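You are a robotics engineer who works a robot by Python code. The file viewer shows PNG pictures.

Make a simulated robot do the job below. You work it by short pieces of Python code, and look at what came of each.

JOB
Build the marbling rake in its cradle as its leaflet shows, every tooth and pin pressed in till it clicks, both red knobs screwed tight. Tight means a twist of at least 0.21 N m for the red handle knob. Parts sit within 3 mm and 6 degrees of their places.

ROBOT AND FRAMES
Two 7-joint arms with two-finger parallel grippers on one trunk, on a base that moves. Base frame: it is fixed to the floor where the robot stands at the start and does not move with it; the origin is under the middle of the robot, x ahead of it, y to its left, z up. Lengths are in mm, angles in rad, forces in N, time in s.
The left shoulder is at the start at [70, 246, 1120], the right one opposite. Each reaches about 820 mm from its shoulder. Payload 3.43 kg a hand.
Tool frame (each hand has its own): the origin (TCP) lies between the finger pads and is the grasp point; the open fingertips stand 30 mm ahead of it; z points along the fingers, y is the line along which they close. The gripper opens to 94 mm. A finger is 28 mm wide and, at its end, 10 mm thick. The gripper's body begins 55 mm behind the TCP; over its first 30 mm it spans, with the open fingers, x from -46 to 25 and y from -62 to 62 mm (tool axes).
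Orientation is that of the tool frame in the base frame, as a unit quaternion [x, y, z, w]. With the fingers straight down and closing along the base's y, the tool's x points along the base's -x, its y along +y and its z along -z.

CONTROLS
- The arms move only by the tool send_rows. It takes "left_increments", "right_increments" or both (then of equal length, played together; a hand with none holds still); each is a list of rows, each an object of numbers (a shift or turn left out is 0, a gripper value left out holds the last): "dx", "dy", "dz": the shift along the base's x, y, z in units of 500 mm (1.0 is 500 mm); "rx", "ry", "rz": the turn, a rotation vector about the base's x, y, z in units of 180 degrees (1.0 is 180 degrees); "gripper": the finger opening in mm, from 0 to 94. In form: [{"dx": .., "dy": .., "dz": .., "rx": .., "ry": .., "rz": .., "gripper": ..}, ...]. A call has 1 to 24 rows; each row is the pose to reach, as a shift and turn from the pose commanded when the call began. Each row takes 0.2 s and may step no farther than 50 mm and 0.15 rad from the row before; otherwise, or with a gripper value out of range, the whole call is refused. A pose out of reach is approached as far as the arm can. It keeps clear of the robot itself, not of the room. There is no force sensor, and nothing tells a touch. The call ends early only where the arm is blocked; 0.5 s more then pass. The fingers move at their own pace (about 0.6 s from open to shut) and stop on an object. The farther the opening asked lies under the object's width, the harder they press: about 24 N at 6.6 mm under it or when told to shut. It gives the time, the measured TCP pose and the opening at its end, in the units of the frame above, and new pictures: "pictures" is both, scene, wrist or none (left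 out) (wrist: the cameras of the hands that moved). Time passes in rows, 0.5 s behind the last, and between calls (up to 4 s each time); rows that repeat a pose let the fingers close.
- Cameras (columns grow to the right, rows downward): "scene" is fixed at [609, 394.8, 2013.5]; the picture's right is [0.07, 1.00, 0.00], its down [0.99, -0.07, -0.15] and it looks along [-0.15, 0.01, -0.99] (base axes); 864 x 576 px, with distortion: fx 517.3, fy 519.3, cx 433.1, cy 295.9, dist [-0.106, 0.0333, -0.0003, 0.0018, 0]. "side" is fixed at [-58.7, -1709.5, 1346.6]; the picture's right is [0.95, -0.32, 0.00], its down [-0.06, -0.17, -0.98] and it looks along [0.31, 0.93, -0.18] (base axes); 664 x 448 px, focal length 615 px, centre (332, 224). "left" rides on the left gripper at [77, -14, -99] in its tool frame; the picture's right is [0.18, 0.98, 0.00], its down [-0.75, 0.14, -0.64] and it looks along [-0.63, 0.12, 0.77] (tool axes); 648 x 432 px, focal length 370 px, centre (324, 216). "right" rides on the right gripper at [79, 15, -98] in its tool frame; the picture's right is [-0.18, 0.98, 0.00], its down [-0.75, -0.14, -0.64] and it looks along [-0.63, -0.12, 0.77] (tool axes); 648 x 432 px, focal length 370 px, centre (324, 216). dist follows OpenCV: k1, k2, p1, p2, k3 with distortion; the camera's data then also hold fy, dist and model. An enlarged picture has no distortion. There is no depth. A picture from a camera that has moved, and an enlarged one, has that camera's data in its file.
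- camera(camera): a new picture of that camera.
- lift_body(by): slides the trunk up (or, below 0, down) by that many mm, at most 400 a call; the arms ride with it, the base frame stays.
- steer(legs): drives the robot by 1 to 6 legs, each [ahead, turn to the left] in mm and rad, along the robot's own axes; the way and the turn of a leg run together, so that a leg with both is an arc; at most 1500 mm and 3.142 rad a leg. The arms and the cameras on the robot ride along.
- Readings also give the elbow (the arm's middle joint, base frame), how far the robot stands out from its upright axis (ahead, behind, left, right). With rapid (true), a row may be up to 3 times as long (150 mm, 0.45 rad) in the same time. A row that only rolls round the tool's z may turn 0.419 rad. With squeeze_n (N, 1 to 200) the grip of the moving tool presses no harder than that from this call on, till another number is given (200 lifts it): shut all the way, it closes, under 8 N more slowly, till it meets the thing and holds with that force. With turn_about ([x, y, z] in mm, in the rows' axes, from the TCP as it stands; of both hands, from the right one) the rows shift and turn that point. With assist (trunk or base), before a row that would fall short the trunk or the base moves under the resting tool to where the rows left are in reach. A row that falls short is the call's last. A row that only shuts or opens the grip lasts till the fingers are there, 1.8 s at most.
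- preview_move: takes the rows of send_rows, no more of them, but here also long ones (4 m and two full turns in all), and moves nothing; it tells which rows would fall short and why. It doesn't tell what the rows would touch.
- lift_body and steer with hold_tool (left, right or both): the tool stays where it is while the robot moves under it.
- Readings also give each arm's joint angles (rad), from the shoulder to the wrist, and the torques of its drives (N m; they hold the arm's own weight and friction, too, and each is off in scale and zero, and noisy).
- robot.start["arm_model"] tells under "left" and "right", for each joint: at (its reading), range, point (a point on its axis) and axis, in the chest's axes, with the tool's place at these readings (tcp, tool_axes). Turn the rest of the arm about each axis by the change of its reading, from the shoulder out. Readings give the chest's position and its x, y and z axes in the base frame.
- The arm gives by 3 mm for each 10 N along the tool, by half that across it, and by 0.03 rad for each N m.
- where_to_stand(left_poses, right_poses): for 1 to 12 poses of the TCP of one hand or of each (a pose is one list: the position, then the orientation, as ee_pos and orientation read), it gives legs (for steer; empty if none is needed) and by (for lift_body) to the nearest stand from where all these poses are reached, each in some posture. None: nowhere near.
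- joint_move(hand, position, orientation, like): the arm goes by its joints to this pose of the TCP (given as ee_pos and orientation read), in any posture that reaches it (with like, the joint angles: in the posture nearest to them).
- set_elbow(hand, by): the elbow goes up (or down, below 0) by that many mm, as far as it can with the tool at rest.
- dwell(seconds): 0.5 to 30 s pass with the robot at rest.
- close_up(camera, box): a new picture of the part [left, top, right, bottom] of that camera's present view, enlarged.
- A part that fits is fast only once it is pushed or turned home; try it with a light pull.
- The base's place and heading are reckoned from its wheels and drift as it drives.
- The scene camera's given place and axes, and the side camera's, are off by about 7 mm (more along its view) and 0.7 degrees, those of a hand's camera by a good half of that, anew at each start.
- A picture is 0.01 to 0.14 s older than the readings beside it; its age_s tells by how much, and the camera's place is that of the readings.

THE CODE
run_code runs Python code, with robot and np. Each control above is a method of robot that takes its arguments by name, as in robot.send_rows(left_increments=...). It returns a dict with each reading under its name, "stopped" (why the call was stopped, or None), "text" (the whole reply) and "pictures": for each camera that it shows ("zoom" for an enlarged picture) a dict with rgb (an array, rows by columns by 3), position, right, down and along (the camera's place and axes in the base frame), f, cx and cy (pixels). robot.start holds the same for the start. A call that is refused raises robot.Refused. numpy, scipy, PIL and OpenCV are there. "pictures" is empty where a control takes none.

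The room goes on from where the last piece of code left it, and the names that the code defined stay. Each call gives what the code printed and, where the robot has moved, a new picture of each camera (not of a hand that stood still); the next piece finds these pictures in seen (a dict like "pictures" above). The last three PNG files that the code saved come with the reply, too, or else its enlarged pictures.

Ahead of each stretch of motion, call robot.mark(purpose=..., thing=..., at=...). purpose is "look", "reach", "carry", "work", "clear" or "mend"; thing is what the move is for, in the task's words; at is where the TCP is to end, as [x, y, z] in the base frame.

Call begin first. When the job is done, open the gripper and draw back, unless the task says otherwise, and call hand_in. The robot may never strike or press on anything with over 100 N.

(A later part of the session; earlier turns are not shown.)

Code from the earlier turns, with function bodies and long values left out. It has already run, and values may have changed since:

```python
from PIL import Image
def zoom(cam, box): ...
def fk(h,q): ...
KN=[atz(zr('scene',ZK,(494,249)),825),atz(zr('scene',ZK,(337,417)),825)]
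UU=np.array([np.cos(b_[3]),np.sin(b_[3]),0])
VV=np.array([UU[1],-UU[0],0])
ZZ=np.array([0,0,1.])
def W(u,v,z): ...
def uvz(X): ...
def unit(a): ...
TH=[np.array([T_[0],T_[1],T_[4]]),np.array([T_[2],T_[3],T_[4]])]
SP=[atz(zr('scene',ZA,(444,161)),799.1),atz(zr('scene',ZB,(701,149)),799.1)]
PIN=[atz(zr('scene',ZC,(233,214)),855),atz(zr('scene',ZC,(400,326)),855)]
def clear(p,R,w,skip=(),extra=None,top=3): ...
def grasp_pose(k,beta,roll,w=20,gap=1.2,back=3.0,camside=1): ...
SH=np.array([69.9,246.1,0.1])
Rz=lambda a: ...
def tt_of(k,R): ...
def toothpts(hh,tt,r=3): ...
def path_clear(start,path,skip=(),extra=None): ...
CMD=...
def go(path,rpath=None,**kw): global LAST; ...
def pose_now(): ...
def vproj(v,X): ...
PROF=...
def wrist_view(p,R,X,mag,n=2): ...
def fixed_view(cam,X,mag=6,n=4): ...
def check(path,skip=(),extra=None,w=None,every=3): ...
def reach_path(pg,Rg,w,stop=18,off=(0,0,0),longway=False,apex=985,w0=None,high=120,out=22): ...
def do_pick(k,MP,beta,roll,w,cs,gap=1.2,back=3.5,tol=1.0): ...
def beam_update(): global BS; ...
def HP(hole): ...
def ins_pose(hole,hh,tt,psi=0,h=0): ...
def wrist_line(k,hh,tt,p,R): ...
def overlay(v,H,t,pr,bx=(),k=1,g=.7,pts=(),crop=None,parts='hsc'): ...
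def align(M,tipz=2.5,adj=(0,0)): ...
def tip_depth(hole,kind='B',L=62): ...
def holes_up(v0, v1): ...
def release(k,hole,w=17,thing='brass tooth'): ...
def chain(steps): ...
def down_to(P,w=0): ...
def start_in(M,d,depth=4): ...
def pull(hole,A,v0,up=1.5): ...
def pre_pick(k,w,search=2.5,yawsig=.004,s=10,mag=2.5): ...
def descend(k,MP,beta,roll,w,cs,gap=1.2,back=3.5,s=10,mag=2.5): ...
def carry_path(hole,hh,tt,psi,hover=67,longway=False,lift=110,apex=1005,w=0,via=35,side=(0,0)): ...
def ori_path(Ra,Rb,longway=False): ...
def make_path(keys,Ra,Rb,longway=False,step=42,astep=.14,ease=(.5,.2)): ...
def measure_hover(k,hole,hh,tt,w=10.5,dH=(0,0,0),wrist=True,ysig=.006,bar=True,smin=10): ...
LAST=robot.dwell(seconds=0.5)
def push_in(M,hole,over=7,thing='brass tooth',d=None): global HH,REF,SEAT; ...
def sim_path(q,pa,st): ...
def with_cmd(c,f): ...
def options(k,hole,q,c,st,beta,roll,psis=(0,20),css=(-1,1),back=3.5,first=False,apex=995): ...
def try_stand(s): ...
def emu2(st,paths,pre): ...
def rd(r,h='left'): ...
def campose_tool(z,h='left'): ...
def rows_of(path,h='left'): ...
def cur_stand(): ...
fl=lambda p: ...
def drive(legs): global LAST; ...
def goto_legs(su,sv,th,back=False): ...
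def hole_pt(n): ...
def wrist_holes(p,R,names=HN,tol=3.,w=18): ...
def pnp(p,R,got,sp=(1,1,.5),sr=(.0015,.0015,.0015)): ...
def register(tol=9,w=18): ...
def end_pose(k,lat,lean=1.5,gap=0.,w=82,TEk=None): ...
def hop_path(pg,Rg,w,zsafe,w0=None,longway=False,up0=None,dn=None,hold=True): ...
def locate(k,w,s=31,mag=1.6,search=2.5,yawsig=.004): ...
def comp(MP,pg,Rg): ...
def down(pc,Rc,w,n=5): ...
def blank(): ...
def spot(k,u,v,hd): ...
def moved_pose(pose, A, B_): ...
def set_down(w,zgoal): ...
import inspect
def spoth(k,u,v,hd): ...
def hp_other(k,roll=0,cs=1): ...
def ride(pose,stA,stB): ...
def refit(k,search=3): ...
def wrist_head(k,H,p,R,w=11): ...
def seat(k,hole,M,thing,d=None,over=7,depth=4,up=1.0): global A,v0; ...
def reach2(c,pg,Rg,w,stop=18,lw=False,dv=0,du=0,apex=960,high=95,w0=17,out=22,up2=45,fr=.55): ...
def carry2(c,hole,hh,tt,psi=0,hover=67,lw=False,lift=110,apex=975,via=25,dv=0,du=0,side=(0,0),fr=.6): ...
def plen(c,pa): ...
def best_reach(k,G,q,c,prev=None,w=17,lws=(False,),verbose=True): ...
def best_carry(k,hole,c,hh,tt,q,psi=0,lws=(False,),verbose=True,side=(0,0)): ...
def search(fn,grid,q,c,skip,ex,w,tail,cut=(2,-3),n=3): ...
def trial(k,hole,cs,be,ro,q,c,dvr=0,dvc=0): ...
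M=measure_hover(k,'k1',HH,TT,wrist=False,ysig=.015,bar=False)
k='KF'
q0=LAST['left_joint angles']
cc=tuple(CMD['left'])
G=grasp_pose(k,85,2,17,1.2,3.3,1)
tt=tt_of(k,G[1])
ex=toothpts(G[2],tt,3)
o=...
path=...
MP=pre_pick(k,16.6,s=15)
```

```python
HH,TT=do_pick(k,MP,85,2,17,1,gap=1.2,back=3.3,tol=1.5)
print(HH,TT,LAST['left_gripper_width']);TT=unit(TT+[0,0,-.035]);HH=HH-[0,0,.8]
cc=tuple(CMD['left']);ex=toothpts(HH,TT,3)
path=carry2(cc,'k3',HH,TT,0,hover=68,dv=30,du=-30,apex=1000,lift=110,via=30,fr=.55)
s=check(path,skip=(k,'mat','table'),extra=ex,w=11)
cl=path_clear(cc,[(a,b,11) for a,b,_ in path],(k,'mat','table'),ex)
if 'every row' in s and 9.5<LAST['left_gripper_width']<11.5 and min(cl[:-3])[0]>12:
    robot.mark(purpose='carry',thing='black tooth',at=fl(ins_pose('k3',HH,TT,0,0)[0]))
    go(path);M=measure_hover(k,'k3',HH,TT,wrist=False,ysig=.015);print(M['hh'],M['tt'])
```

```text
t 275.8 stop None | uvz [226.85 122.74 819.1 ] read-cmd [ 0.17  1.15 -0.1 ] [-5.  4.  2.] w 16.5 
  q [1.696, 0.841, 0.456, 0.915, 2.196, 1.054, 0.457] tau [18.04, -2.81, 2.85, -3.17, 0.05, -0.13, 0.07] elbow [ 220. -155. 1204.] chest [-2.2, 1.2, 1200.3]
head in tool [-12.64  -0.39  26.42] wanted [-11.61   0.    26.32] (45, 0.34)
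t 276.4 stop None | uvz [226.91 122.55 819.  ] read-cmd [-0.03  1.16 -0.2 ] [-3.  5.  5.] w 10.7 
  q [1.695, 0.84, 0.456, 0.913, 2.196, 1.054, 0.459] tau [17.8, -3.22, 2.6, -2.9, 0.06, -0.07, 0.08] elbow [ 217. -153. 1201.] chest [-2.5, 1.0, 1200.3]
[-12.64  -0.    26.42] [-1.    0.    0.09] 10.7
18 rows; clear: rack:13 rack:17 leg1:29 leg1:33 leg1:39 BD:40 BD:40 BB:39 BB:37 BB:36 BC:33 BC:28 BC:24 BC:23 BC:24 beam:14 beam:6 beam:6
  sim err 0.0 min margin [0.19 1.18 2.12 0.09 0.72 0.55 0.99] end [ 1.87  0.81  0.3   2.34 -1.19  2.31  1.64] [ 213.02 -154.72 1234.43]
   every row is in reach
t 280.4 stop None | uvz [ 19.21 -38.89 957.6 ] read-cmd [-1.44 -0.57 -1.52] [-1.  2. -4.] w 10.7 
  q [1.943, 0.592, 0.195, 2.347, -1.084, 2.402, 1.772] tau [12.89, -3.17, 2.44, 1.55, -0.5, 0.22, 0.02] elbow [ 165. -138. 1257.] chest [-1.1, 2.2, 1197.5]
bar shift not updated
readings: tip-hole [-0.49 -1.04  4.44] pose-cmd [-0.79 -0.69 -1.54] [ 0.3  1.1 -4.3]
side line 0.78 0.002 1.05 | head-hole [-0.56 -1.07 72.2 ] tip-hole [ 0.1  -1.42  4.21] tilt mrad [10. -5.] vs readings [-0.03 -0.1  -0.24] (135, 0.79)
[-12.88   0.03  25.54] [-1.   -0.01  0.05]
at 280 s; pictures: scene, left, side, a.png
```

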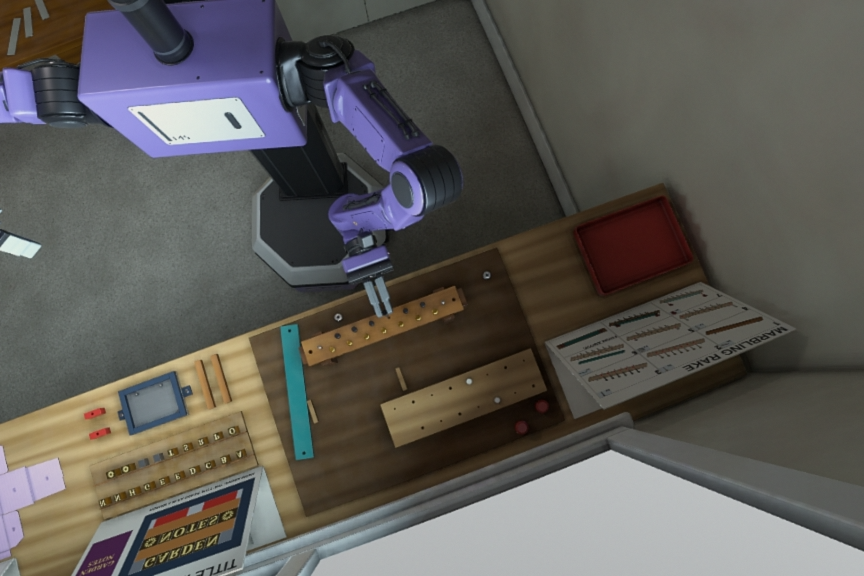

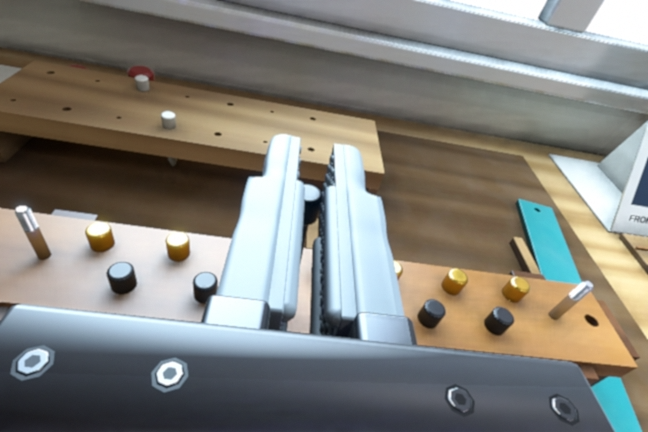

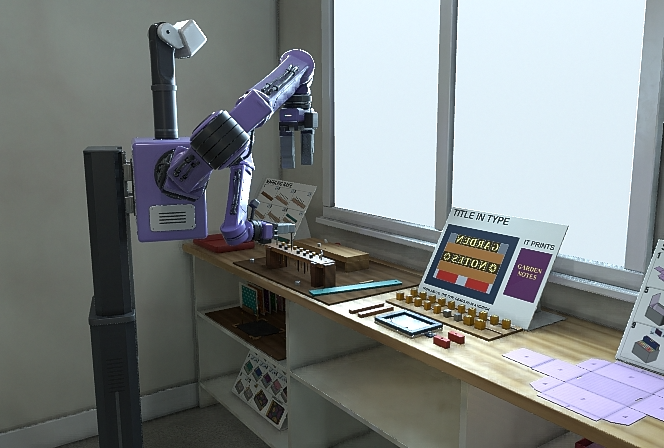

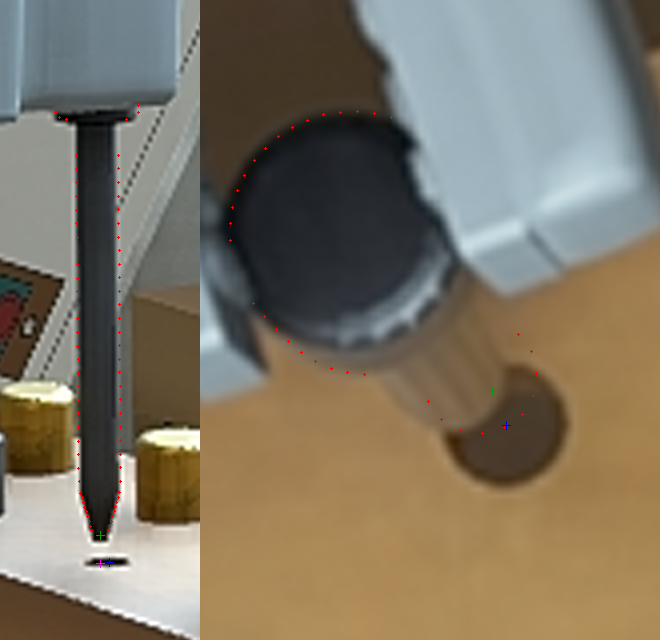

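```python
M['t']=unit(M['t']-(UU*1.2+VV*.6)/68);M['tt']=M['R'].T@M['t'];M['H']=M['H']-ZZ*.5;M['hh']=M['R'].T@(M['H']-M['p'])
ok=seat(k,'k3',M,'black tooth',d=(0.9,1.8),over=7,up=1.0)
```

```text
t 281.4 stop None | uvz [ 19.43 -35.48 952.5 ] read-cmd [ 0.3  -0.75  1.09] [ 1.  3. -5.] w 10.7 
  q [1.922, 0.59, 0.195, 2.328, -1.089, 2.398, 1.778] tau [12.89, -2.31, 2.68, 0.92, -0.33, 0.06, 0.09] elbow [ 160. -136. 1254.] chest [-1.0, 2.1, 1197.5]
start F [ 0.3 -2.7  2.1] short by 2.1
t 283.7 stop None | uvz [ 18.63 -35.93 889.4 ] read-cmd [ 1.11 -1.15  5.05] [  6. -14.   3.] w 11.0 
  q [1.672, 0.501, 0.251, 2.119, -1.154, 2.499, 1.787] tau [6.28, -3.49, 1.22, 2.6, 0.0, -1.21, 0.12] elbow [ 131. -125. 1195.] chest [-3.4, 0.8, 1197.3]
F [ 3.6  0.2 16.4] head underside by readings [-0.09  1.2  -2.38]
t 284.7 stop None | uvz [ 19.12 -36.51 891.3 ] read-cmd [ 0.41 -0.85 -1.05] [3. 7. 1.] w 10.7 
  q [1.698, 0.52, 0.248, 2.15, -1.131, 2.463, 1.796] tau [15.41, -2.61, 3.29, 1.35, -1.22, -0.04, 0.14] elbow [ 139. -128. 1201.] chest [-1.6, 1.4, 1197.6]
F [ 1.6  2.3 -6.2] bar rose {'P0': 0.31}
at 285 s; pictures: scene, left, side, a.png
```

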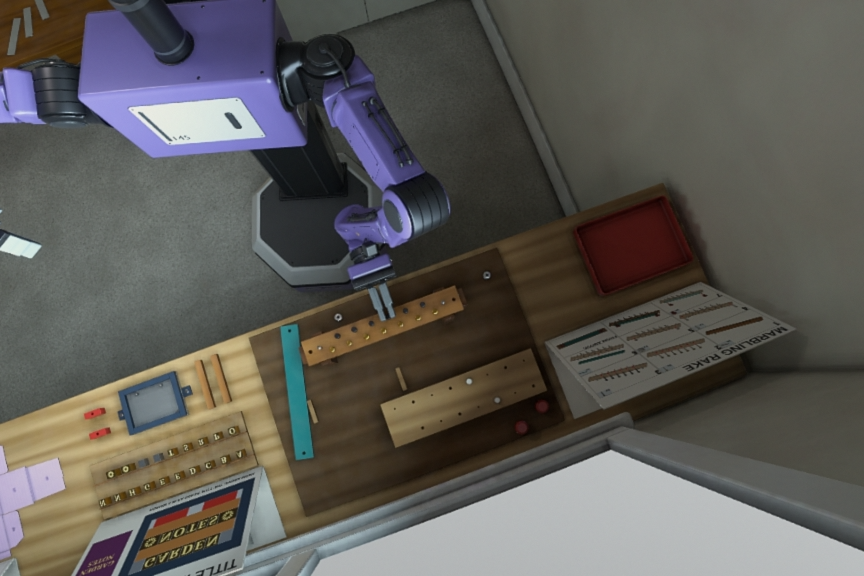

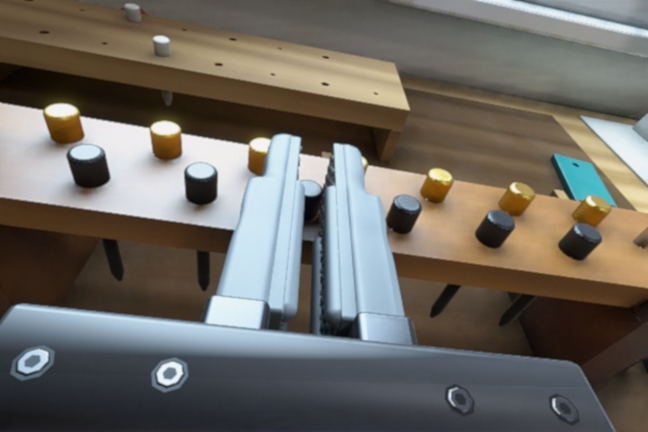

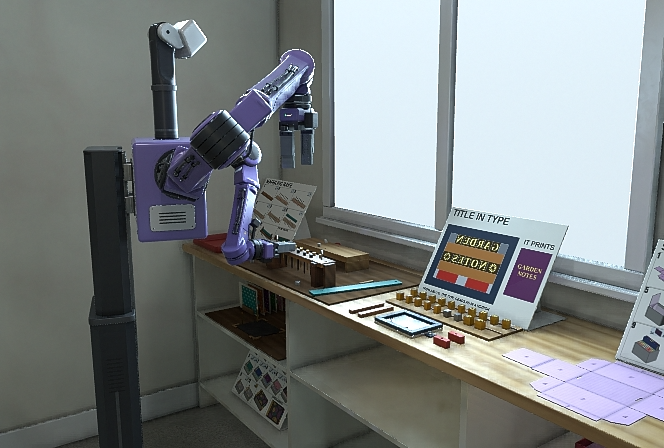

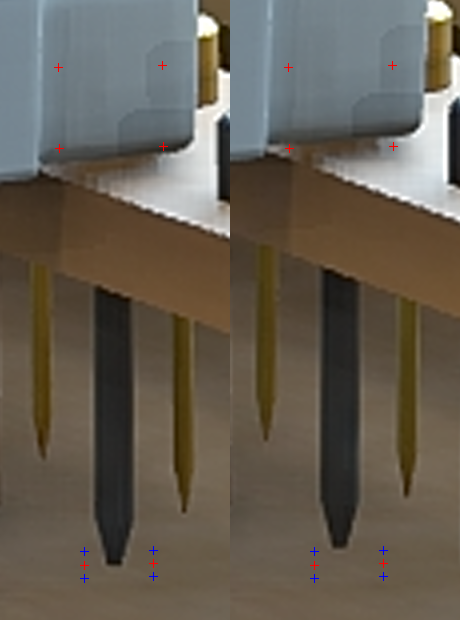

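```python
release(k,'k3',w=17,thing='black tooth')
am=robot.start['arm_model']['left'];print(am if len(str(am))<2500 else list(am))
print(LAST['trunk travel left (down, up)'],LAST['stands out'],SH)
print('PIN',[uvz(x) for x in PIN],'SP',[uvz(x) for x in SP],'KN',[uvz(x) for x in KN]);blank()
```

```text
t 285.8 stop None | uvz [ 18.9  -37.52 889.9 ] read-cmd [-0.49 -1.35  0.55] [ 1.  3. -2.] w 16.7 
  q [1.686, 0.515, 0.253, 2.14, -1.136, 2.47, 1.796] tau [13.49, -1.65, 2.04, 1.03, -0.37, 0.22, 0.06] elbow [ 139. -126. 1200.] chest [-2.2, 0.6, 1197.5]
{'at': [2.91156, -0.21677, -0.88191, 1.95896, 0.75084, -1.44426, -0.56496], 'range': [[-1.15192, 2.96706], [-0.40143, 2.56563], [-2.56563, 2.56563], [0.03491, 2.51327], [-2.86234, 2.86234], [-2.86234, 2.86234], [-3.00197, 3.00197]], 'point': [[69.9, 176.9, 0.1], [69.9, 246.1, 0.1], [89.2, 227.4, 82.7], [153.8, 206.2, 275.9], [223.4, 292.2, 265.4], [342.5, 469.4, 187.1], [342.5, 469.4, 132.1]], 'axis': [[0.0, -1.0, -0.0001], [-0.9737, 0.0, 0.228], [-0.2226, 0.2151, -0.9509], [-0.7204, 0.6208, 0.3091], [-0.5237, -0.7792, 0.3443], [0.4627, -0.7319, 0.5003], [-0.0006, -0.0002, 1.0]], 'slides': [False, False, False, False, False, False, False], 'tcp': [342.6, 469.4, -2.9], 'tool_axes': [[-1.0, 0.0008, -0.0006], [0.0008, 1.0, 0.0002], [0.0006, 0.0002, -1.0]]}
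[-780.0, 60.0] [479.0, 272.0, 455.0, 590.0] [ 69.9 246.1   0.1]
PIN [array([137.83, 180.05, 854.91]), array([181.5 , 239.9 , 854.91])] SP [array([-96.7 , -65.08, 799.01]), array([269.95, -37.89, 799.01])] KN [array([275.31, 291.45, 824.91]), array([215.35, 319.64, 824.91])]
at 286 s; pictures: scene, left, side, a.png
```

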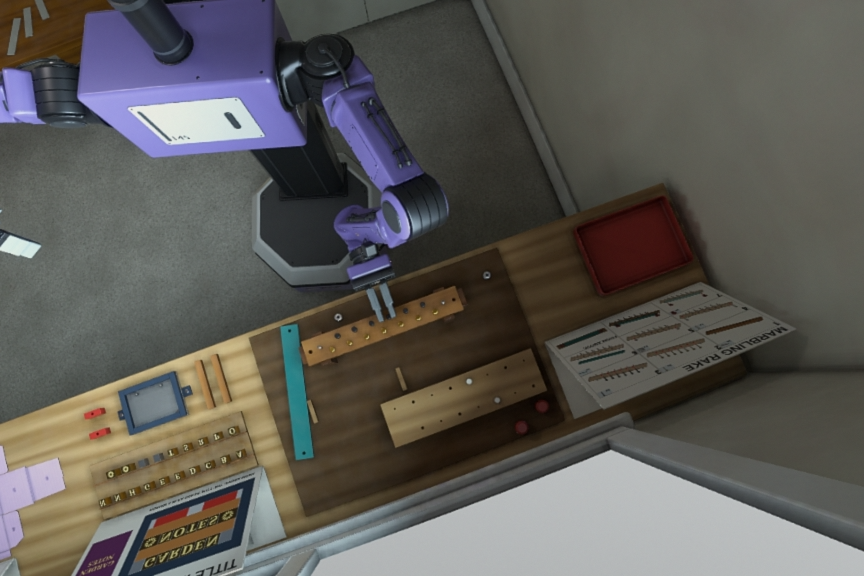

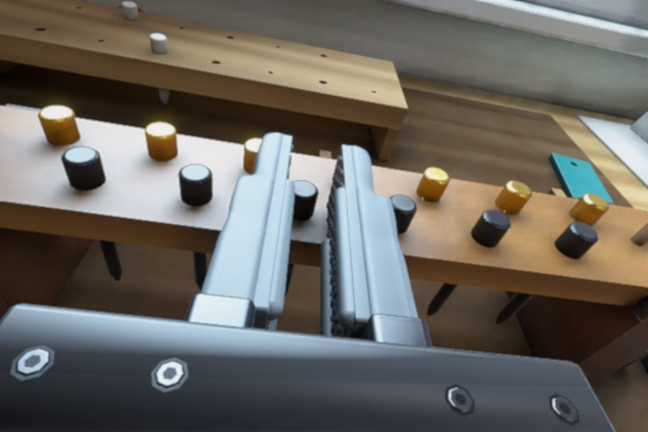

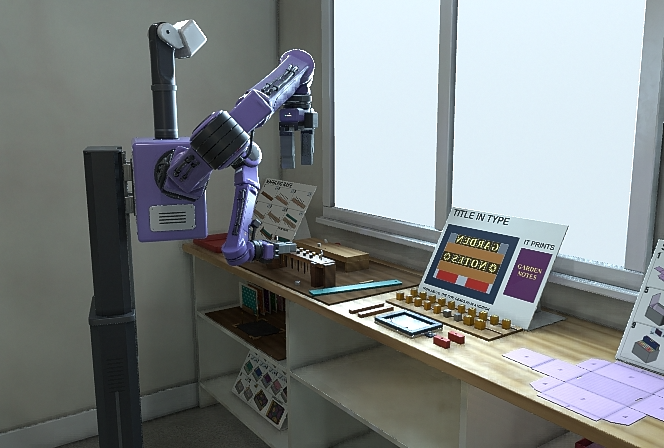

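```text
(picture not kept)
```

```python
def dsw(q4):
    q=np.array([1.8,.5,.3,q4,0,0,0.]);p,R,P,A=fk('left',q);return np.linalg.norm(P[5]-SH)
print([(q4,round(dsw(q4))) for q4 in (0.3,.45,.6,.8,1,1.5,2,2.2,2.3,2.4,2.45,2.51)])
KEY={'pin0':(138,180,875),'pin0u':(138,180,950),'pin1':(182,240,875),'P0':(-169,0,903),'P1':(169,0,903),'P1u':(169,0,975),'sp0':(-97,-65,820),'sp0u':(-97,-65,900),'sp1':(270,-38,820),'st0':(-143,0,965),'st1':(143,0,965),'teal':(-222,62,820),'mid':(0,0,945),'kn0':(275,291,843),'kn1':(215,319,843)}
for cz in (1200,1255):
  print('cz',cz)
  for sv in (-410,-330,-290,-270,-250,-230):
    row=[]
    for su in range(-40,361,40):
        bad=[]
        for n,(u,v,z) in KEY.items():
            d=np.linalg.norm([u-su,v-sv,z+190-cz])
            if d>dsw(.6) or d<dsw(2.42): bad.append(n)
        row.append('%d:%s'%(su,','.join(bad)))
    print(sv,' | '.join(row))
```

```text
[(0.3, 626), (0.45, 622), (0.6, 614), (0.8, 598), (1, 576), (1.5, 498), (2, 389), (2.2, 338), (2.3, 312), (2.4, 285), (2.45, 271), (2.51, 254)]
cz 1200
-410 -40:pin0,pin0u,pin1,kn0,kn1 | 0:pin0,pin1,kn0,kn1 | 40:pin1,kn0,kn1 | 80:pin1,kn0,kn1 | 120:pin1,kn0,kn1 | 160:pin1,teal,kn0,kn1 | 200:pin1,teal,kn0,kn1 | 240:pin1,teal,kn0,kn1 | 280:pin0,pin1,P0,teal,kn0,kn1 | 320:pin0,pin0u,pin1,P0,st0,teal,kn0,kn1 | 360:pin0,pin0u,pin1,P0,st0,teal,kn0,kn1
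-330 -40:pin1,kn0,kn1 | 0:kn0,kn1 | 40:kn0,kn1 | 80:kn0,kn1 | 120:kn0,kn1 | 160:kn0,kn1 | 200:kn0,kn1 | 240:teal,kn0,kn1 | 280:teal,kn0,kn1 | 320:teal,kn0,kn1 | 360:P0,teal,kn0,kn1
-290 -40:sp0u,kn0,kn1 | 0:sp0u,kn0,kn1 | 40:kn0,kn1 | 80:kn0,kn1 | 120:kn0,kn1 | 160:kn0,kn1 | 200:kn1 | 240:kn1 | 280:teal,kn1 | 320:teal,kn1 | 360:teal,kn1
-270 -40:sp0u,kn0,kn1 | 0:sp0u,mid,kn0,kn1 | 40:sp0u,kn0,kn1 | 80:kn0,kn1 | 120:P1u,st1,kn1 | 160:P1u,st1,kn1 | 200:P1u | 240: | 280:teal,kn1 | 320:teal,kn1 | 360:teal,kn1
-250 -40:sp0,sp0u,st0,mid,kn0,kn1 | 0:sp0u,mid,kn0,kn1 | 40:sp0u,st1,mid,kn1 | 80:P1u,sp0u,st1,mid | 120:P1,P1u,st1 | 160:P1,P1u,st1 | 200:P1,P1u,st1 | 240:P1u,st1 | 280:P1u,teal | 320:teal | 360:teal
-230 -40:sp0,sp0u,st0,mid,kn0,kn1 | 0:sp0,sp0u,st0,st1,mid | 40:P1u,sp0u,st1,mid | 80:P1,P1u,sp0u,st1,mid | 120:P1,P1u,st1,mid | 160:P1,P1u,st1 | 200:P1,P1u,sp1,st1 | 240:P1,P1u,sp1,st1 | 280:P1,P1u,sp1,st1 | 320:P1u,sp1,teal | 360:teal
cz 1255
-410 -40:pin0,pin0u,pin1,kn0,kn1 | 0:pin0,pin0u,pin1,kn0,kn1 | 40:pin0,pin1,kn0,kn1 | 80:pin0,pin1,kn0,kn1 | 120:pin0,pin1,teal,kn0,kn1 | 160:pin0,pin1,teal,kn0,kn1 | 200:pin0,pin1,teal,kn0,kn1 | 240:pin0,pin1,teal,kn0,kn1 | 280:pin0,pin0u,pin1,P0,teal,kn0,kn1 | 320:pin0,pin0u,pin1,P0,st0,teal,kn0,kn1 | 360:pin0,pin0u,pin1,P0,sp0,st0,teal,kn0,kn1
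-330 -40:pin1,kn0,kn1 | 0:pin1,kn0,kn1 | 40:pin1,kn0,kn1 | 80:kn0,kn1 | 120:kn0,kn1 | 160:kn0,kn1 | 200:teal,kn0,kn1 | 240:teal,kn0,kn1 | 280:teal,kn0,kn1 | 320:pin1,teal,kn0,kn1 | 360:pin1,P0,teal,kn0,kn1
-290 -40:kn0,kn1 | 0:kn0,kn1 | 40:kn0,kn1 | 80:kn0,kn1 | 120:kn0,kn1 | 160:kn0,kn1 | 200:kn0,kn1 | 240:teal,kn0,kn1 | 280:teal,kn0,kn1 | 320:teal,kn0,kn1 | 360:P0,teal,kn0,kn1
-270 -40:sp0u,kn0,kn1 | 0:kn0,kn1 | 40:kn0,kn1 | 80:kn0,kn1 | 120:kn0,kn1 | 160:kn0,kn1 | 200:kn1 | 240:teal,kn1 | 280:teal,kn1 | 320:teal,kn1 | 360:P0,teal,kn1
-250 -40:sp0u,kn0,kn1 | 0:sp0u,mid,kn0,kn1 | 40:kn0,kn1 | 80:st1,kn0,kn1 | 120:P1u,st1,kn1 | 160:P1u,st1 | 200:P1u,st1 | 240:P1u | 280:teal,kn1 | 320:teal,kn1 | 360:teal,kn1
-230 -40:sp0u,st0,mid,kn0,kn1 | 0:sp0u,mid,kn0,kn1 | 40:P1u,sp0u,st1,mid,kn1 | 80:P1u,st1,mid | 120:P1u,st1 | 160:P1u,st1 | 200:P1u,st1 | 240:P1u,st1 | 280:P1u,teal | 320:teal | 360:teal
at 286 s; pictures: none, as the robot has not moved
```

```python
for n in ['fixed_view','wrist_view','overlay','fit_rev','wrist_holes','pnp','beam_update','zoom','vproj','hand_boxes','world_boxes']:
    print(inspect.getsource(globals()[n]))
print(PROF)
z=zoom('left',[90,0,240,120]);Image.fromarray(z['rgb']).save('a.png')
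v=fixed_view('side',(PIN[0]+PIN[1])/2-ZZ*25);Image.fromarray(v['z']['rgb']).save('b.png')
```

```text
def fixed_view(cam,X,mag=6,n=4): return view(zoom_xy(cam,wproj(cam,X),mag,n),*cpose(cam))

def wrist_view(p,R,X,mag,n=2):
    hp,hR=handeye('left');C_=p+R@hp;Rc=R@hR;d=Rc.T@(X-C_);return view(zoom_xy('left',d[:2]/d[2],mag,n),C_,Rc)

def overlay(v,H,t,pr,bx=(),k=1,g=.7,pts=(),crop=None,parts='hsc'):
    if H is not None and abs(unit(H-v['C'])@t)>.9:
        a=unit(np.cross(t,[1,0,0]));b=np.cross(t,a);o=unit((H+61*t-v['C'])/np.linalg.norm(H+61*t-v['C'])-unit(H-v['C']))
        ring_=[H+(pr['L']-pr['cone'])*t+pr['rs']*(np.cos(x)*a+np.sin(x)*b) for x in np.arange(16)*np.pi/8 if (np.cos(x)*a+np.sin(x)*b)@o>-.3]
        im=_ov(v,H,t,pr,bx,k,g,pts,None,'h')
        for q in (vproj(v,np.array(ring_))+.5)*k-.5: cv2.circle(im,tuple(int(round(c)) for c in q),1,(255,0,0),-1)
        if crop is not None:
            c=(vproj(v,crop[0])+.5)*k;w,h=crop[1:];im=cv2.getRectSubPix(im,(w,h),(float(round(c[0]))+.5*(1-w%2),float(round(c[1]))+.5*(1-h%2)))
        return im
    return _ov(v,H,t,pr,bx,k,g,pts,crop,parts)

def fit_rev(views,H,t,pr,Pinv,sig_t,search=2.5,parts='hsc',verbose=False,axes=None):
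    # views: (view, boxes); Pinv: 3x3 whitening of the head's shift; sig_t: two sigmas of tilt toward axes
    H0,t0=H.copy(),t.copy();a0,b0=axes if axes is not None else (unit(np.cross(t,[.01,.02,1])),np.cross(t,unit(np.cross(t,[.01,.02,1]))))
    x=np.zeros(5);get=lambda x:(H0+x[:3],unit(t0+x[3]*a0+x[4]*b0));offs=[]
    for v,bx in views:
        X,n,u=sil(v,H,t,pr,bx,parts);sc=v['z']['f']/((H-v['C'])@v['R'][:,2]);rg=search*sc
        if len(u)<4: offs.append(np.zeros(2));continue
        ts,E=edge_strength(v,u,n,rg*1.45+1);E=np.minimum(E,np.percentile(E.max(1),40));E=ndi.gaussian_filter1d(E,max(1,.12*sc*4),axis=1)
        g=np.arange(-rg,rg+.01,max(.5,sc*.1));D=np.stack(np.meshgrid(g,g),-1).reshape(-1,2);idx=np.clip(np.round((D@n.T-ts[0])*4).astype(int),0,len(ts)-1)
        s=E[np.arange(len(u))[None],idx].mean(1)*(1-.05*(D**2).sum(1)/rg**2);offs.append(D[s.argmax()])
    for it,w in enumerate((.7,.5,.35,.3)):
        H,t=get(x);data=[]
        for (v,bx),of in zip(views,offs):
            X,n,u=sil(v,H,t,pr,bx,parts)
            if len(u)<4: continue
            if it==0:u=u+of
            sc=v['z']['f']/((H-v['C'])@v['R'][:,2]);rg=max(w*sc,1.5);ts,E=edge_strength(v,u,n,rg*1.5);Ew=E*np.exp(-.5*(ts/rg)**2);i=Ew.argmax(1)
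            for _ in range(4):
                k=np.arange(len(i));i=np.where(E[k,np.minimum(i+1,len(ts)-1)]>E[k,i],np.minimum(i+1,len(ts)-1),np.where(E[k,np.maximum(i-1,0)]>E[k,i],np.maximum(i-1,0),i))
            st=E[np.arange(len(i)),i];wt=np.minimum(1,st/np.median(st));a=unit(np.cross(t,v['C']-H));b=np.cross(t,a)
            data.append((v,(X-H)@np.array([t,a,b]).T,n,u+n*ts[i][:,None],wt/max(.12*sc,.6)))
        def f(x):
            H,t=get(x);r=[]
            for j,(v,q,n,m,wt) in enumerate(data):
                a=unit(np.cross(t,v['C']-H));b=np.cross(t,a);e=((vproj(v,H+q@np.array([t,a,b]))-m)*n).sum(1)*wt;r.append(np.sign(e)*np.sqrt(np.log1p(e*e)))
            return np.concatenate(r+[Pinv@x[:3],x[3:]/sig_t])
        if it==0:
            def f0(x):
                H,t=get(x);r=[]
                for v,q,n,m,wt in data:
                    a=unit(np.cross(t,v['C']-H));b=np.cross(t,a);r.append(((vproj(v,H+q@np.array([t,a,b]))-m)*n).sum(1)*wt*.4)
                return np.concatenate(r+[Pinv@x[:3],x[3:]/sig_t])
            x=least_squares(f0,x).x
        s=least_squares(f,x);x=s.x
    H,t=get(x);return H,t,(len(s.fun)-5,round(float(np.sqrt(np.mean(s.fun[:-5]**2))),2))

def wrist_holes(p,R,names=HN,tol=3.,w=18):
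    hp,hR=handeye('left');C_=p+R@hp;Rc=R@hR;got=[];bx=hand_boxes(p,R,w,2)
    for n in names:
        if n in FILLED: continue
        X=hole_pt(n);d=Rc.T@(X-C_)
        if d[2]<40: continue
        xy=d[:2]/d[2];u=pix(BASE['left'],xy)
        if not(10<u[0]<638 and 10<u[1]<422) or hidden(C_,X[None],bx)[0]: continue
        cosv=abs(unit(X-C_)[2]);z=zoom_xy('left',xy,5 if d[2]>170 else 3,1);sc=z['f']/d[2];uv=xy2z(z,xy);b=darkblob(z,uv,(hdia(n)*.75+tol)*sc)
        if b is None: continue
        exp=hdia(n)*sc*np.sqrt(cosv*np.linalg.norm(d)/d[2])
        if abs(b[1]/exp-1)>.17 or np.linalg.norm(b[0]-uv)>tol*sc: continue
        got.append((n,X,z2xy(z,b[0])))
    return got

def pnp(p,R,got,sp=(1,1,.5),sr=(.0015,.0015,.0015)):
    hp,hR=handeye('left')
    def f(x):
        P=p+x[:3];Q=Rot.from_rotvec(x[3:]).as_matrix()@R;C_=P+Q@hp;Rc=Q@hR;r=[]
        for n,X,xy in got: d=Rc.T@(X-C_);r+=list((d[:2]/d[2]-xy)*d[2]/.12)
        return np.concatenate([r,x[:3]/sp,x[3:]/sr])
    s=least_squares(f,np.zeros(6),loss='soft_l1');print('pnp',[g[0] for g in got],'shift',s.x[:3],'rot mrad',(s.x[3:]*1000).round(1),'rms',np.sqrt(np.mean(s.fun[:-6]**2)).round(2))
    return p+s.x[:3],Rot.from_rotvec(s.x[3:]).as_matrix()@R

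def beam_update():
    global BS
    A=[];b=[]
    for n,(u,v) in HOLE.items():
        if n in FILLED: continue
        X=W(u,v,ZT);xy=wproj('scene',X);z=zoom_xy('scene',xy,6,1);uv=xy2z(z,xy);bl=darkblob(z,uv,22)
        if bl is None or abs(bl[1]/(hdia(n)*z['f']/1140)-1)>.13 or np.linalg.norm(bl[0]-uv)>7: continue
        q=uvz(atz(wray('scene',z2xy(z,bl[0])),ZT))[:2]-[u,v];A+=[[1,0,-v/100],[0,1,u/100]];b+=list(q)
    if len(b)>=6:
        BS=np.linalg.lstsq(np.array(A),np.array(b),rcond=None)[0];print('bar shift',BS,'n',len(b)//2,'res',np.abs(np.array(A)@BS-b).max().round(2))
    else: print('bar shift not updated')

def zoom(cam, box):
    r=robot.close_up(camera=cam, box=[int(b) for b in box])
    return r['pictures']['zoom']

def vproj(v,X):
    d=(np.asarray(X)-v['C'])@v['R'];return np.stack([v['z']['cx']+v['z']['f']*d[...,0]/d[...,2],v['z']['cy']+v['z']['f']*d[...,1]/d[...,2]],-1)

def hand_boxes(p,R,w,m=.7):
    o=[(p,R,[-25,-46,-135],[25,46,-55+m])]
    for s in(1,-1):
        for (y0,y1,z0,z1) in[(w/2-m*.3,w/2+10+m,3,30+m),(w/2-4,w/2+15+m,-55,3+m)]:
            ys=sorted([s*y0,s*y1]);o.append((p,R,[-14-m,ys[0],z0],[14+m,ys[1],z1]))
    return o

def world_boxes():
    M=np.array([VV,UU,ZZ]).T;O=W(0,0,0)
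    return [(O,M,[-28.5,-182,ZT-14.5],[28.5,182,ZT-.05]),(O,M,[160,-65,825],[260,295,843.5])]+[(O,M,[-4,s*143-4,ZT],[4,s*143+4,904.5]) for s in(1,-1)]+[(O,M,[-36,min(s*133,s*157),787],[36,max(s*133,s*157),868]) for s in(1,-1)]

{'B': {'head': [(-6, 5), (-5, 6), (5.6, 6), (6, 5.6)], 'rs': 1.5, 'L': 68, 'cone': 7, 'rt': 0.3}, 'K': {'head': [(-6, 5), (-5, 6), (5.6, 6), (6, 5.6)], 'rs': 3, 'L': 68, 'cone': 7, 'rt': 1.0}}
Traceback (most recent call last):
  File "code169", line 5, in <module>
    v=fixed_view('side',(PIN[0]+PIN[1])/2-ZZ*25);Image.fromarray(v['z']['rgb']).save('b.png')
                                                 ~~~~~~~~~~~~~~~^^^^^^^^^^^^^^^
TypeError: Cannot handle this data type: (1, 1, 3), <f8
at 286 s; pictures: a.png
```

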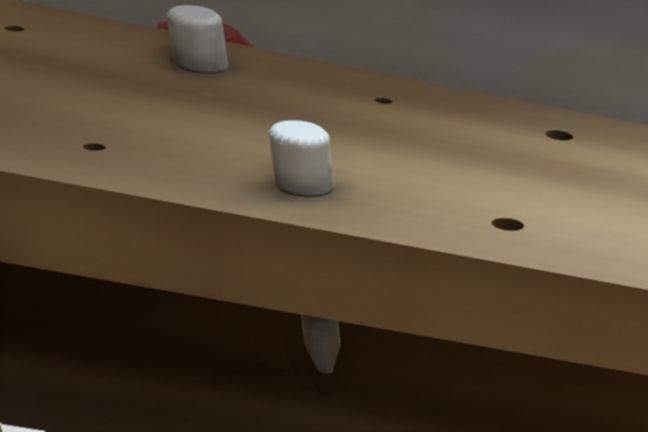

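```python
p,R=pose_now();v=wrist_view(p,R,PIN[0]-ZZ*30,4)
pts=[(PIN[0]-ZZ*z,(255,0,0)) for z in (0,12,52,57,62,67)]
print([(z,vproj(v,PIN[0]-ZZ*z).round(1)) for z in (0,12,52,57,62,67)],v['z']['f']/np.linalg.norm(PIN[0]-ZZ*50-v['C']))
Image.fromarray(overlay(v,None,None,None,(),2,.6,pts)).save('a.png')
vs=fixed_view('side',(PIN[0]+PIN[1])/2-ZZ*25);Image.fromarray(overlay(vs,None,None,None,(),1,.6,[(P_-ZZ*z,(255,0,0)) for P_ in PIN for z in (0,12,62)])).save('b.png')
z=zoom('scene',[545,275,805,420]);im=z['rgb'];Image.fromarray(np.ascontiguousarray(im[::-1,::-1])).resize((1296,int(1296*im.shape[0]/im.shape[1])),Image.LANCZOS).save('c.png')
```

```text
[(0, array([309.,  65.])), (12, array([316. , 127.9])), (52, array([336.9, 314.7])), (57, array([339.3, 335.9])), (62, array([341.6, 356.6])), (67, array([343.8, 376.9]))] 4.08421683945026
at 286 s; pictures: a.png, b.png, c.png
```

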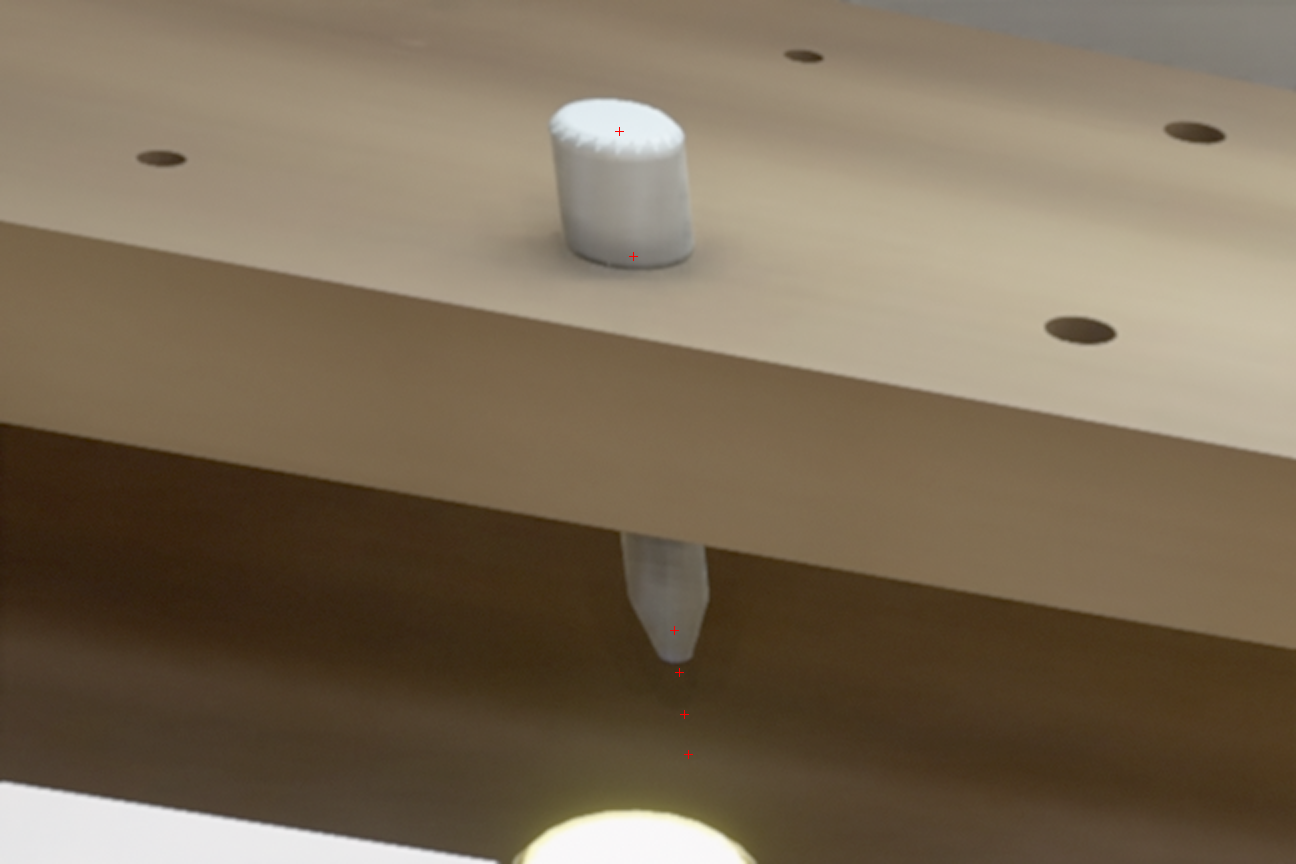

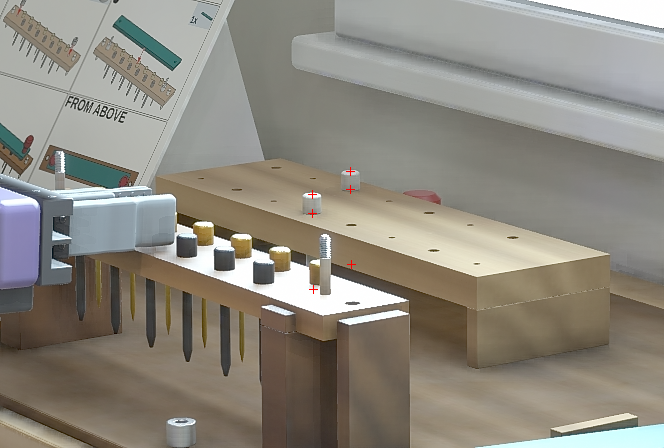

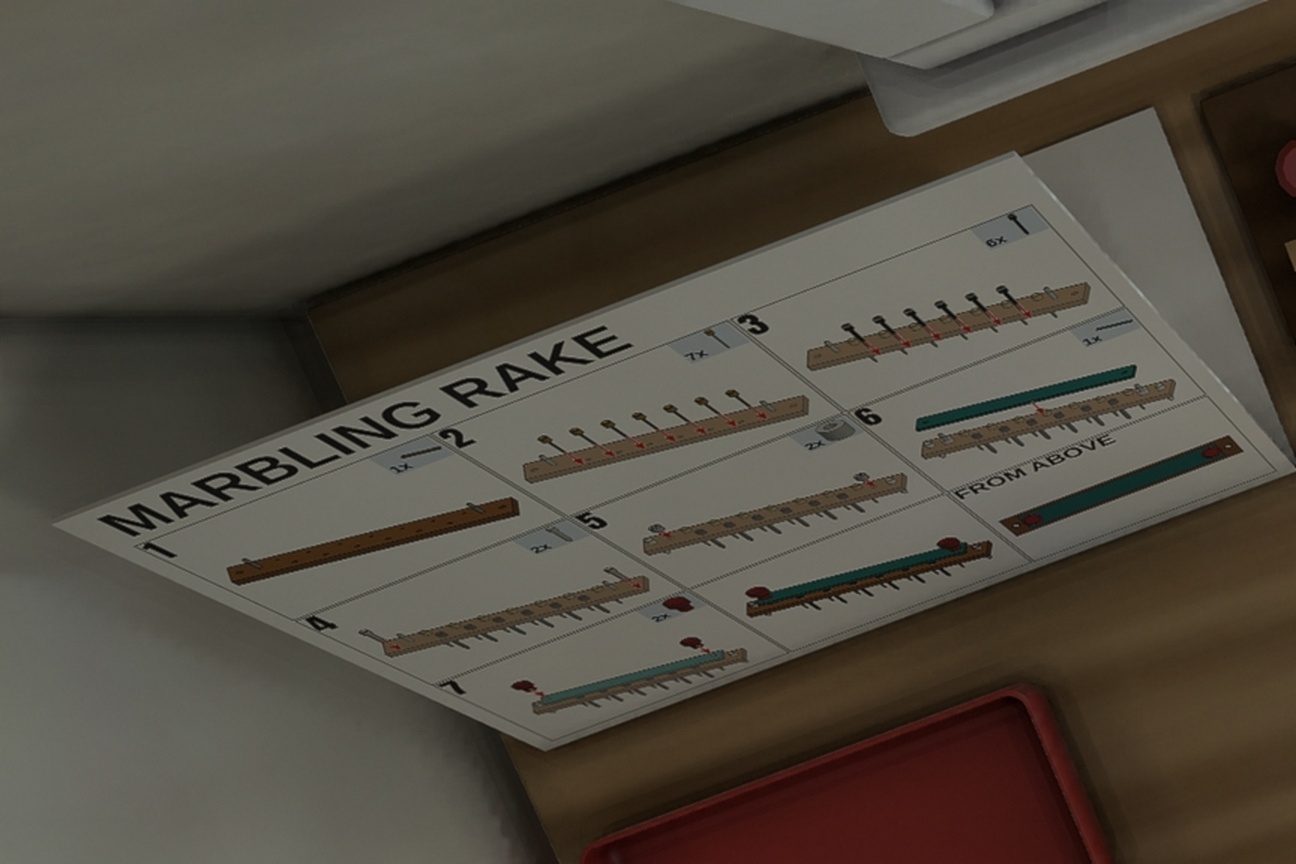

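```python
PROF['P']=dict(head=PROF['K']['head'],rs=4,L=50,cone=7,rt=1.6)
def Rv(phi):
    x=np.cos(np.radians(phi))*UU+np.sin(np.radians(phi))*VV;return np.array([x,np.cross(-ZZ,x),-ZZ]).T
def after(st,legs):
    c,Rb=st;h=np.arctan2(Rb[1,0],Rb[0,0]);c=c.copy()
    for L,a in legs:
        ch=L if abs(a)<1e-9 else 2*L/a*np.sin(a/2);c=c+ch*np.array([np.cos(h+a/2),np.sin(h+a/2),0]);h+=a
    return c,Rz(h)
s0=cur_stand();s0=(s0[0]*[1,1,0]+ZZ*1200,Rz(np.arctan2(s0[1][1,0],s0[1][0,0])))
sA=after(s0,[[122,.2]]);sB=after(sA,[[0,-.52]])
for s_ in (sA,sB): print('base',uvz(s_[0]),'shoulder',uvz(s_[0]+s_[1]@SH))
def hop(c,p,R,zs,w0,w1,lw=False):
    return with_cmd(c,lambda:hop_path(p,R,w1,zs,w0=w0,longway=lw,hold=False))
TH_=[uvz(x) for x in TH];print(TH_)
phT=np.degrees(np.arctan2(TH_[1][1]-TH_[0][1],TH_[1][0]-TH_[0][0]))%180;print(phT)
for phi in (0,180):
    print('--- camera toward',phi)
    R_=Rv(phi);P1=ride((W(138,180,965),R_),sA,s0);print('before the drive',uvz(P1[0]))
    c0,Rc0=CMD['left']
    pa=make_path([(c0,0,0,17),(c0+ZZ*22,0,0,17),(c0+ZZ*50+VV*3,.06,.02,17),(P1[0],1,1,18)],Rc0,P1[1])
    q,e,mg,sc,ez=sim_path(LAST['left_joint angles'],pa,s0);print('up',len(pa),round(e,1),q.round(2),mg.min().round(2),round(sc),min(path_clear(CMD['left'],pa,('mat','table'),None)[2:]))
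    c=(W(138,180,965),R_)
    for n,(u,v,z),ph,zs in [('pin0',(138,180,877),phi,900),('P0',(-169,0,904),phi,965),('pin1',(182,240,877),phi,950),('P1',(169,0,904),phi,965),('sp1',(270,-38,819),phi,945),('st1',(143,0,904),phi,950),('sp0',(-97,-65,819),phi,950),('st0',(-143,0,904),phi,950),('teal',(-222,62,819),phi+phT-180,950),('mid',(0,0,915),phi,960)]:
        pa=hop(c,W(u,v,z),Rv(ph),zs,18,18);q,e,mg,sc,ez=sim_path(q,pa,sA);c=pa[-1][:2];print(n,len(pa),round(e,1),q.round(2),mg.round(2),round(sc),clear(*c,18,skip=('mat','table','teal','pin0','pin1','sp0','sp1'),top=2))
```

```text
base [-160.67 -429.34 1200.  ] shoulder [  77.68 -336.38 1200.1 ]
base [-160.67 -429.34 1200.  ] shoulder [  -0.02 -230.24 1200.1 ]
[array([-217.52,  -74.87,  795.  ]), array([-274.54,  205.28,  795.  ])]
101.50429034842986
--- camera toward 0
before the drive [ 34.61 107.71 965.  ]
up 18 0.0 [1.97 0.83 0.83 1.37 1.53 1.43 1.63] 0.16 129 (29.8, 'BC')
pin0 3 0.0 [1.76 0.78 0.85 1.28 1.56 1.25 1.68] [1.08 1.18 1.72 1.17 1.3  1.51 1.32] 155 [(3.8, 'rack'), (99.7, 'leaf')]
P0 14 0.0 [1.77 0.36 1.06 1.82 1.3  1.3  2.7 ] [0.96 0.76 1.49 0.63 1.31 1.46 0.3 ] 112 [(2.8, 'beam'), (6.0, 'leg-1')]
pin1 15 0.0 [1.56 0.63 1.01 0.77 1.59 1.4  1.33] [1.08 0.78 1.46 0.65 1.27 1.37 0.32] 114 [(3.8, 'rack'), (52.2, 'knob1')]
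P1 11 0.0 [2.1  1.46 0.69 2.1  1.01 1.47 1.87] [0.75 1.05 1.56 0.39 1.29 1.19 1.13] 143 [(2.8, 'beam'), (6.0, 'leg1')]
sp1 9 0.0 [2.24 1.77 0.41 1.94 0.87 1.37 1.59] [0.73 0.67 1.73 0.37 1.86 1.   1.17] 200 [(41.8, 'stop1'), (49.3, 'beam')]
st1 9 0.0 [2.09 1.38 0.69 2.12 1.05 1.43 1.98] [0.75 0.67 1.7  0.35 1.82 1.   1.02] 199 [(2.8, 'beam'), (3.0, 'BD')]
sp0 12 0.0 [1.37 0.66 1.18 2.06 0.76 1.42 2.76] [0.8  1.05 1.39 0.22 1.71 1.3  0.2 ] 142 [(1.3, 'KD'), (2.8, 'beam')]
st0 8 0.0 [1.38 0.56 1.47 1.89 0.82 1.72 2.49] [1.47 0.96 1.09 0.3  1.96 1.1  0.28] 132 [(2.8, 'beam'), (3.0, 'BE')]
teal 16 0.0 [ 0.54 -0.11  2.46  1.3  -0.54  2.23  2.94] [1.55 0.29 0.11 0.61 2.03 0.35 0.04] 14 [(16.6, 'beam'), (17.9, 'rest0')]
mid 16 0.0 [0.9  1.   2.   2.12 0.55 1.98 2.05] [1.72 0.31 0.12 0.37 2.3  0.17 0.08] 16 [(2.0, 'BA'), (2.0, 'KA')]
--- camera toward 180
before the drive [ 34.61 107.71 965.  ]
up 20 0.0 [ 2.17  0.61  0.4   1.37  2.    1.19 -1.57] 0.16 85 (29.4, 'BA')
pin0 3 0.0 [ 1.93  0.6   0.46  1.28  1.98  1.04 -1.51] [0.89 1.01 2.1  1.17 0.87 1.74 1.47] 139 [(3.8, 'rack'), (117.0, 'leg1')]
P0 14 0.0 [ 2.07  0.12  0.74  1.82  1.78  0.92 -0.43] [0.71 0.53 1.78 0.63 0.9  1.69 1.47] 80 [(2.8, 'beam'), (6.0, 'leg-1')]
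pin1 15 0.0 [ 1.67  0.56  0.69  0.77  1.92  1.3  -1.84] [0.8  0.55 1.8  0.65 0.94 1.49 1.17] 81 [(3.8, 'rack'), (52.2, 'knob1')]
P1 11 0.0 [ 2.5   1.32  0.23  2.1   1.17  1.3  -1.19] [0.21 0.98 1.88 0.39 0.97 1.44 1.17] 138 [(2.8, 'beam'), (6.0, 'leg1')]
sp1 9 6.2 [ 2.43  0.9  -0.31  1.94  1.83  0.47 -1.31] [0.   1.21 2.07 0.37 0.95 1.47 1.5 ] 165 [(30.6, 'stud1'), (35.7, 'beam')]
st1 9 0.0 [ 2.52  0.53 -0.09  2.12  2.08  0.54 -1.15] [0.11 0.93 2.06 0.35 0.71 2.18 1.42] 123 [(2.8, 'beam'), (3.0, 'BD')]
sp0 12 0.0 [ 2.13 -0.14  0.39  2.06  1.83  0.31 -0.01] [0.3  0.26 2.05 0.22 0.78 2.2  1.81] 51 [(1.3, 'KD'), (2.8, 'beam')]
st0 8 0.0 [ 2.16  0.12  0.64  1.89  1.9   0.81 -0.47] [0.58 0.33 1.91 0.3  0.9  2.01 2.48] 56 [(2.8, 'beam'), (3.0, 'BE')]
teal 16 0.0 [ 1.74 -0.09  0.71  1.3   1.84  0.96  0.74] [0.73 0.31 1.81 0.61 0.86 1.79 2.26] 64 [(16.6, 'beam'), (17.9, 'rest0')]
mid 16 0.0 [ 2.21  0.7   0.56  2.12  1.48  1.01 -0.63] [0.67 0.33 1.71 0.37 1.02 1.7  2.26] 71 [(2.0, 'BA'), (2.0, 'KA')]
at 286 s; pictures: none, as the robot has not moved
```

```python
R_=Rv(0);P1=ride((W(138,180,955),R_),sA,s0)
c0,Rc0=CMD['left']
path=make_path([(c0,0,0,17),(c0+ZZ*22,0,0,17),(c0+ZZ*50+VV*3,.06,.02,17),((c0+P1[0])/2+ZZ*40,.55,.5,18),(P1[0],1,1,18)],Rc0,P1[1])
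s=check(path,skip=('mat','table'))
if 'every row' in s:
    robot.mark(purpose='reach',thing='pin',at=fl(W(138,180,877)))
    go(path);drive([[122,.2]])
    Image.fromarray(tip_depth('k3')[0]).save('b.png')
```

```text
18 rows; clear: KF:3 KF:22 BC:34 BC:35 BC:35 BC:36 BC:37 BC:38 BC:41 BC:44 BC:48 BC:52 BC:57 BC:62 beam:68 beam:73 beam:77 beam:79
  sim err 0.0 min margin [0.73 0.97 1.75 0.14 1.32 0.43 0.92] end [1.96 0.82 0.82 1.36 1.54 1.41 1.63] [ 207.26 -156.87 1258.9 ]
Traceback (most recent call last):
  File "code172", line 4, in <module>
    s=check(path,skip=('mat','table'))
  File "code29", line 23, in check
    s=robot.preview_move(left_increments=rows_of(pa))['text'];print('  ',s[:400]);return s
                                         ~~~~~~~^^^^
  File "code74", line 9, in rows_of
    out=_rows(path,h)
  File "code64", line 5, in rows_of
    o=row(CMD[h][0],CMD[h][1],p,R,w);r=np.array([o['rx'],o['ry'],o['rz']]);n=np.linalg.norm(r)
TypeError: 'list' object is not callable
at 286 s; pictures: none, as the robot has not moved
```

```python
import linecache, ast
defs={}
for i in range(1,175):
    src=''.join(linecache.getlines('code%d'%i))
    if not src: continue
    try: tr=ast.parse(src)
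    except Exception: continue
    for nd in tr.body:
        if isinstance(nd,ast.FunctionDef): defs[nd.name]=(i,ast.get_source_segment(src,nd))
print([n for n in defs if not callable(globals().get(n))])
print(defs.get('row'))
```

```text
['row']
(20, "def row(p0,R0_,p,R,g=None):\n    d=(p-p0)/500;r=Rot.from_matrix(R@R0_.T).as_rotvec()/np.pi\n    o=dict(dx=d[0],dy=d[1],dz=d[2],rx=r[0],ry=r[1],rz=r[2]);o={k:float(v) for k,v in o.items()}\n    if g is not None:o['gripper']=float(g)\n    return o")
at 286 s; pictures: none, as the robot has not moved
```

```python
exec(defs['row'][1])
s=check(path,skip=('mat','table'))
if 'every row' in s:
    robot.mark(purpose='reach',thing='pin',at=fl(W(138,180,877)))
    go(path);drive([[122,.2]])
    Image.fromarray(tip_depth('k3')[0]).save('b.png')
```

```text
18 rows; clear: KF:3 KF:22 BC:34 BC:35 BC:35 BC:36 BC:37 BC:38 BC:41 BC:44 BC:48 BC:52 BC:57 BC:62 beam:68 beam:73 beam:77 beam:79
  sim err 0.0 min margin [0.73 0.97 1.75 0.14 1.32 0.43 0.92] end [1.96 0.82 0.82 1.36 1.54 1.41 1.63] [ 207.26 -156.87 1258.9 ]
   every row is in reach
t 289.9 stop None | uvz [ 34.57 108.45 953.2 ] read-cmd [ 0.72  0.18 -1.8 ] [-6. -0. -1.] w 17.8 
  q [1.972, 0.812, 0.785, 1.368, 1.578, 1.384, 1.635] tau [19.22, -5.16, 6.13, -2.11, 0.1, 0.06, 0.02] elbow [ 210. -157. 1264.] chest [-1.9, 1.5, 1199.5]
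None [115.2, 13.1, 0.21]
t 292.1 stop None | uvz [142.04 175.27 955.1 ] read-cmd [ 0.27 -0.52  0.1 ] [-4. -2. -3.] w 17.8 
  q [1.972, 0.81, 0.785, 1.368, 1.578, 1.382, 1.637] tau [19.78, -3.69, 6.02, -1.97, 0.01, 0.0, 0.05] elbow [ 256. -117. 1266.] chest [116.8, 12.6, 1199.3]
at 292 s; pictures: scene, right, left, side, b.png
```

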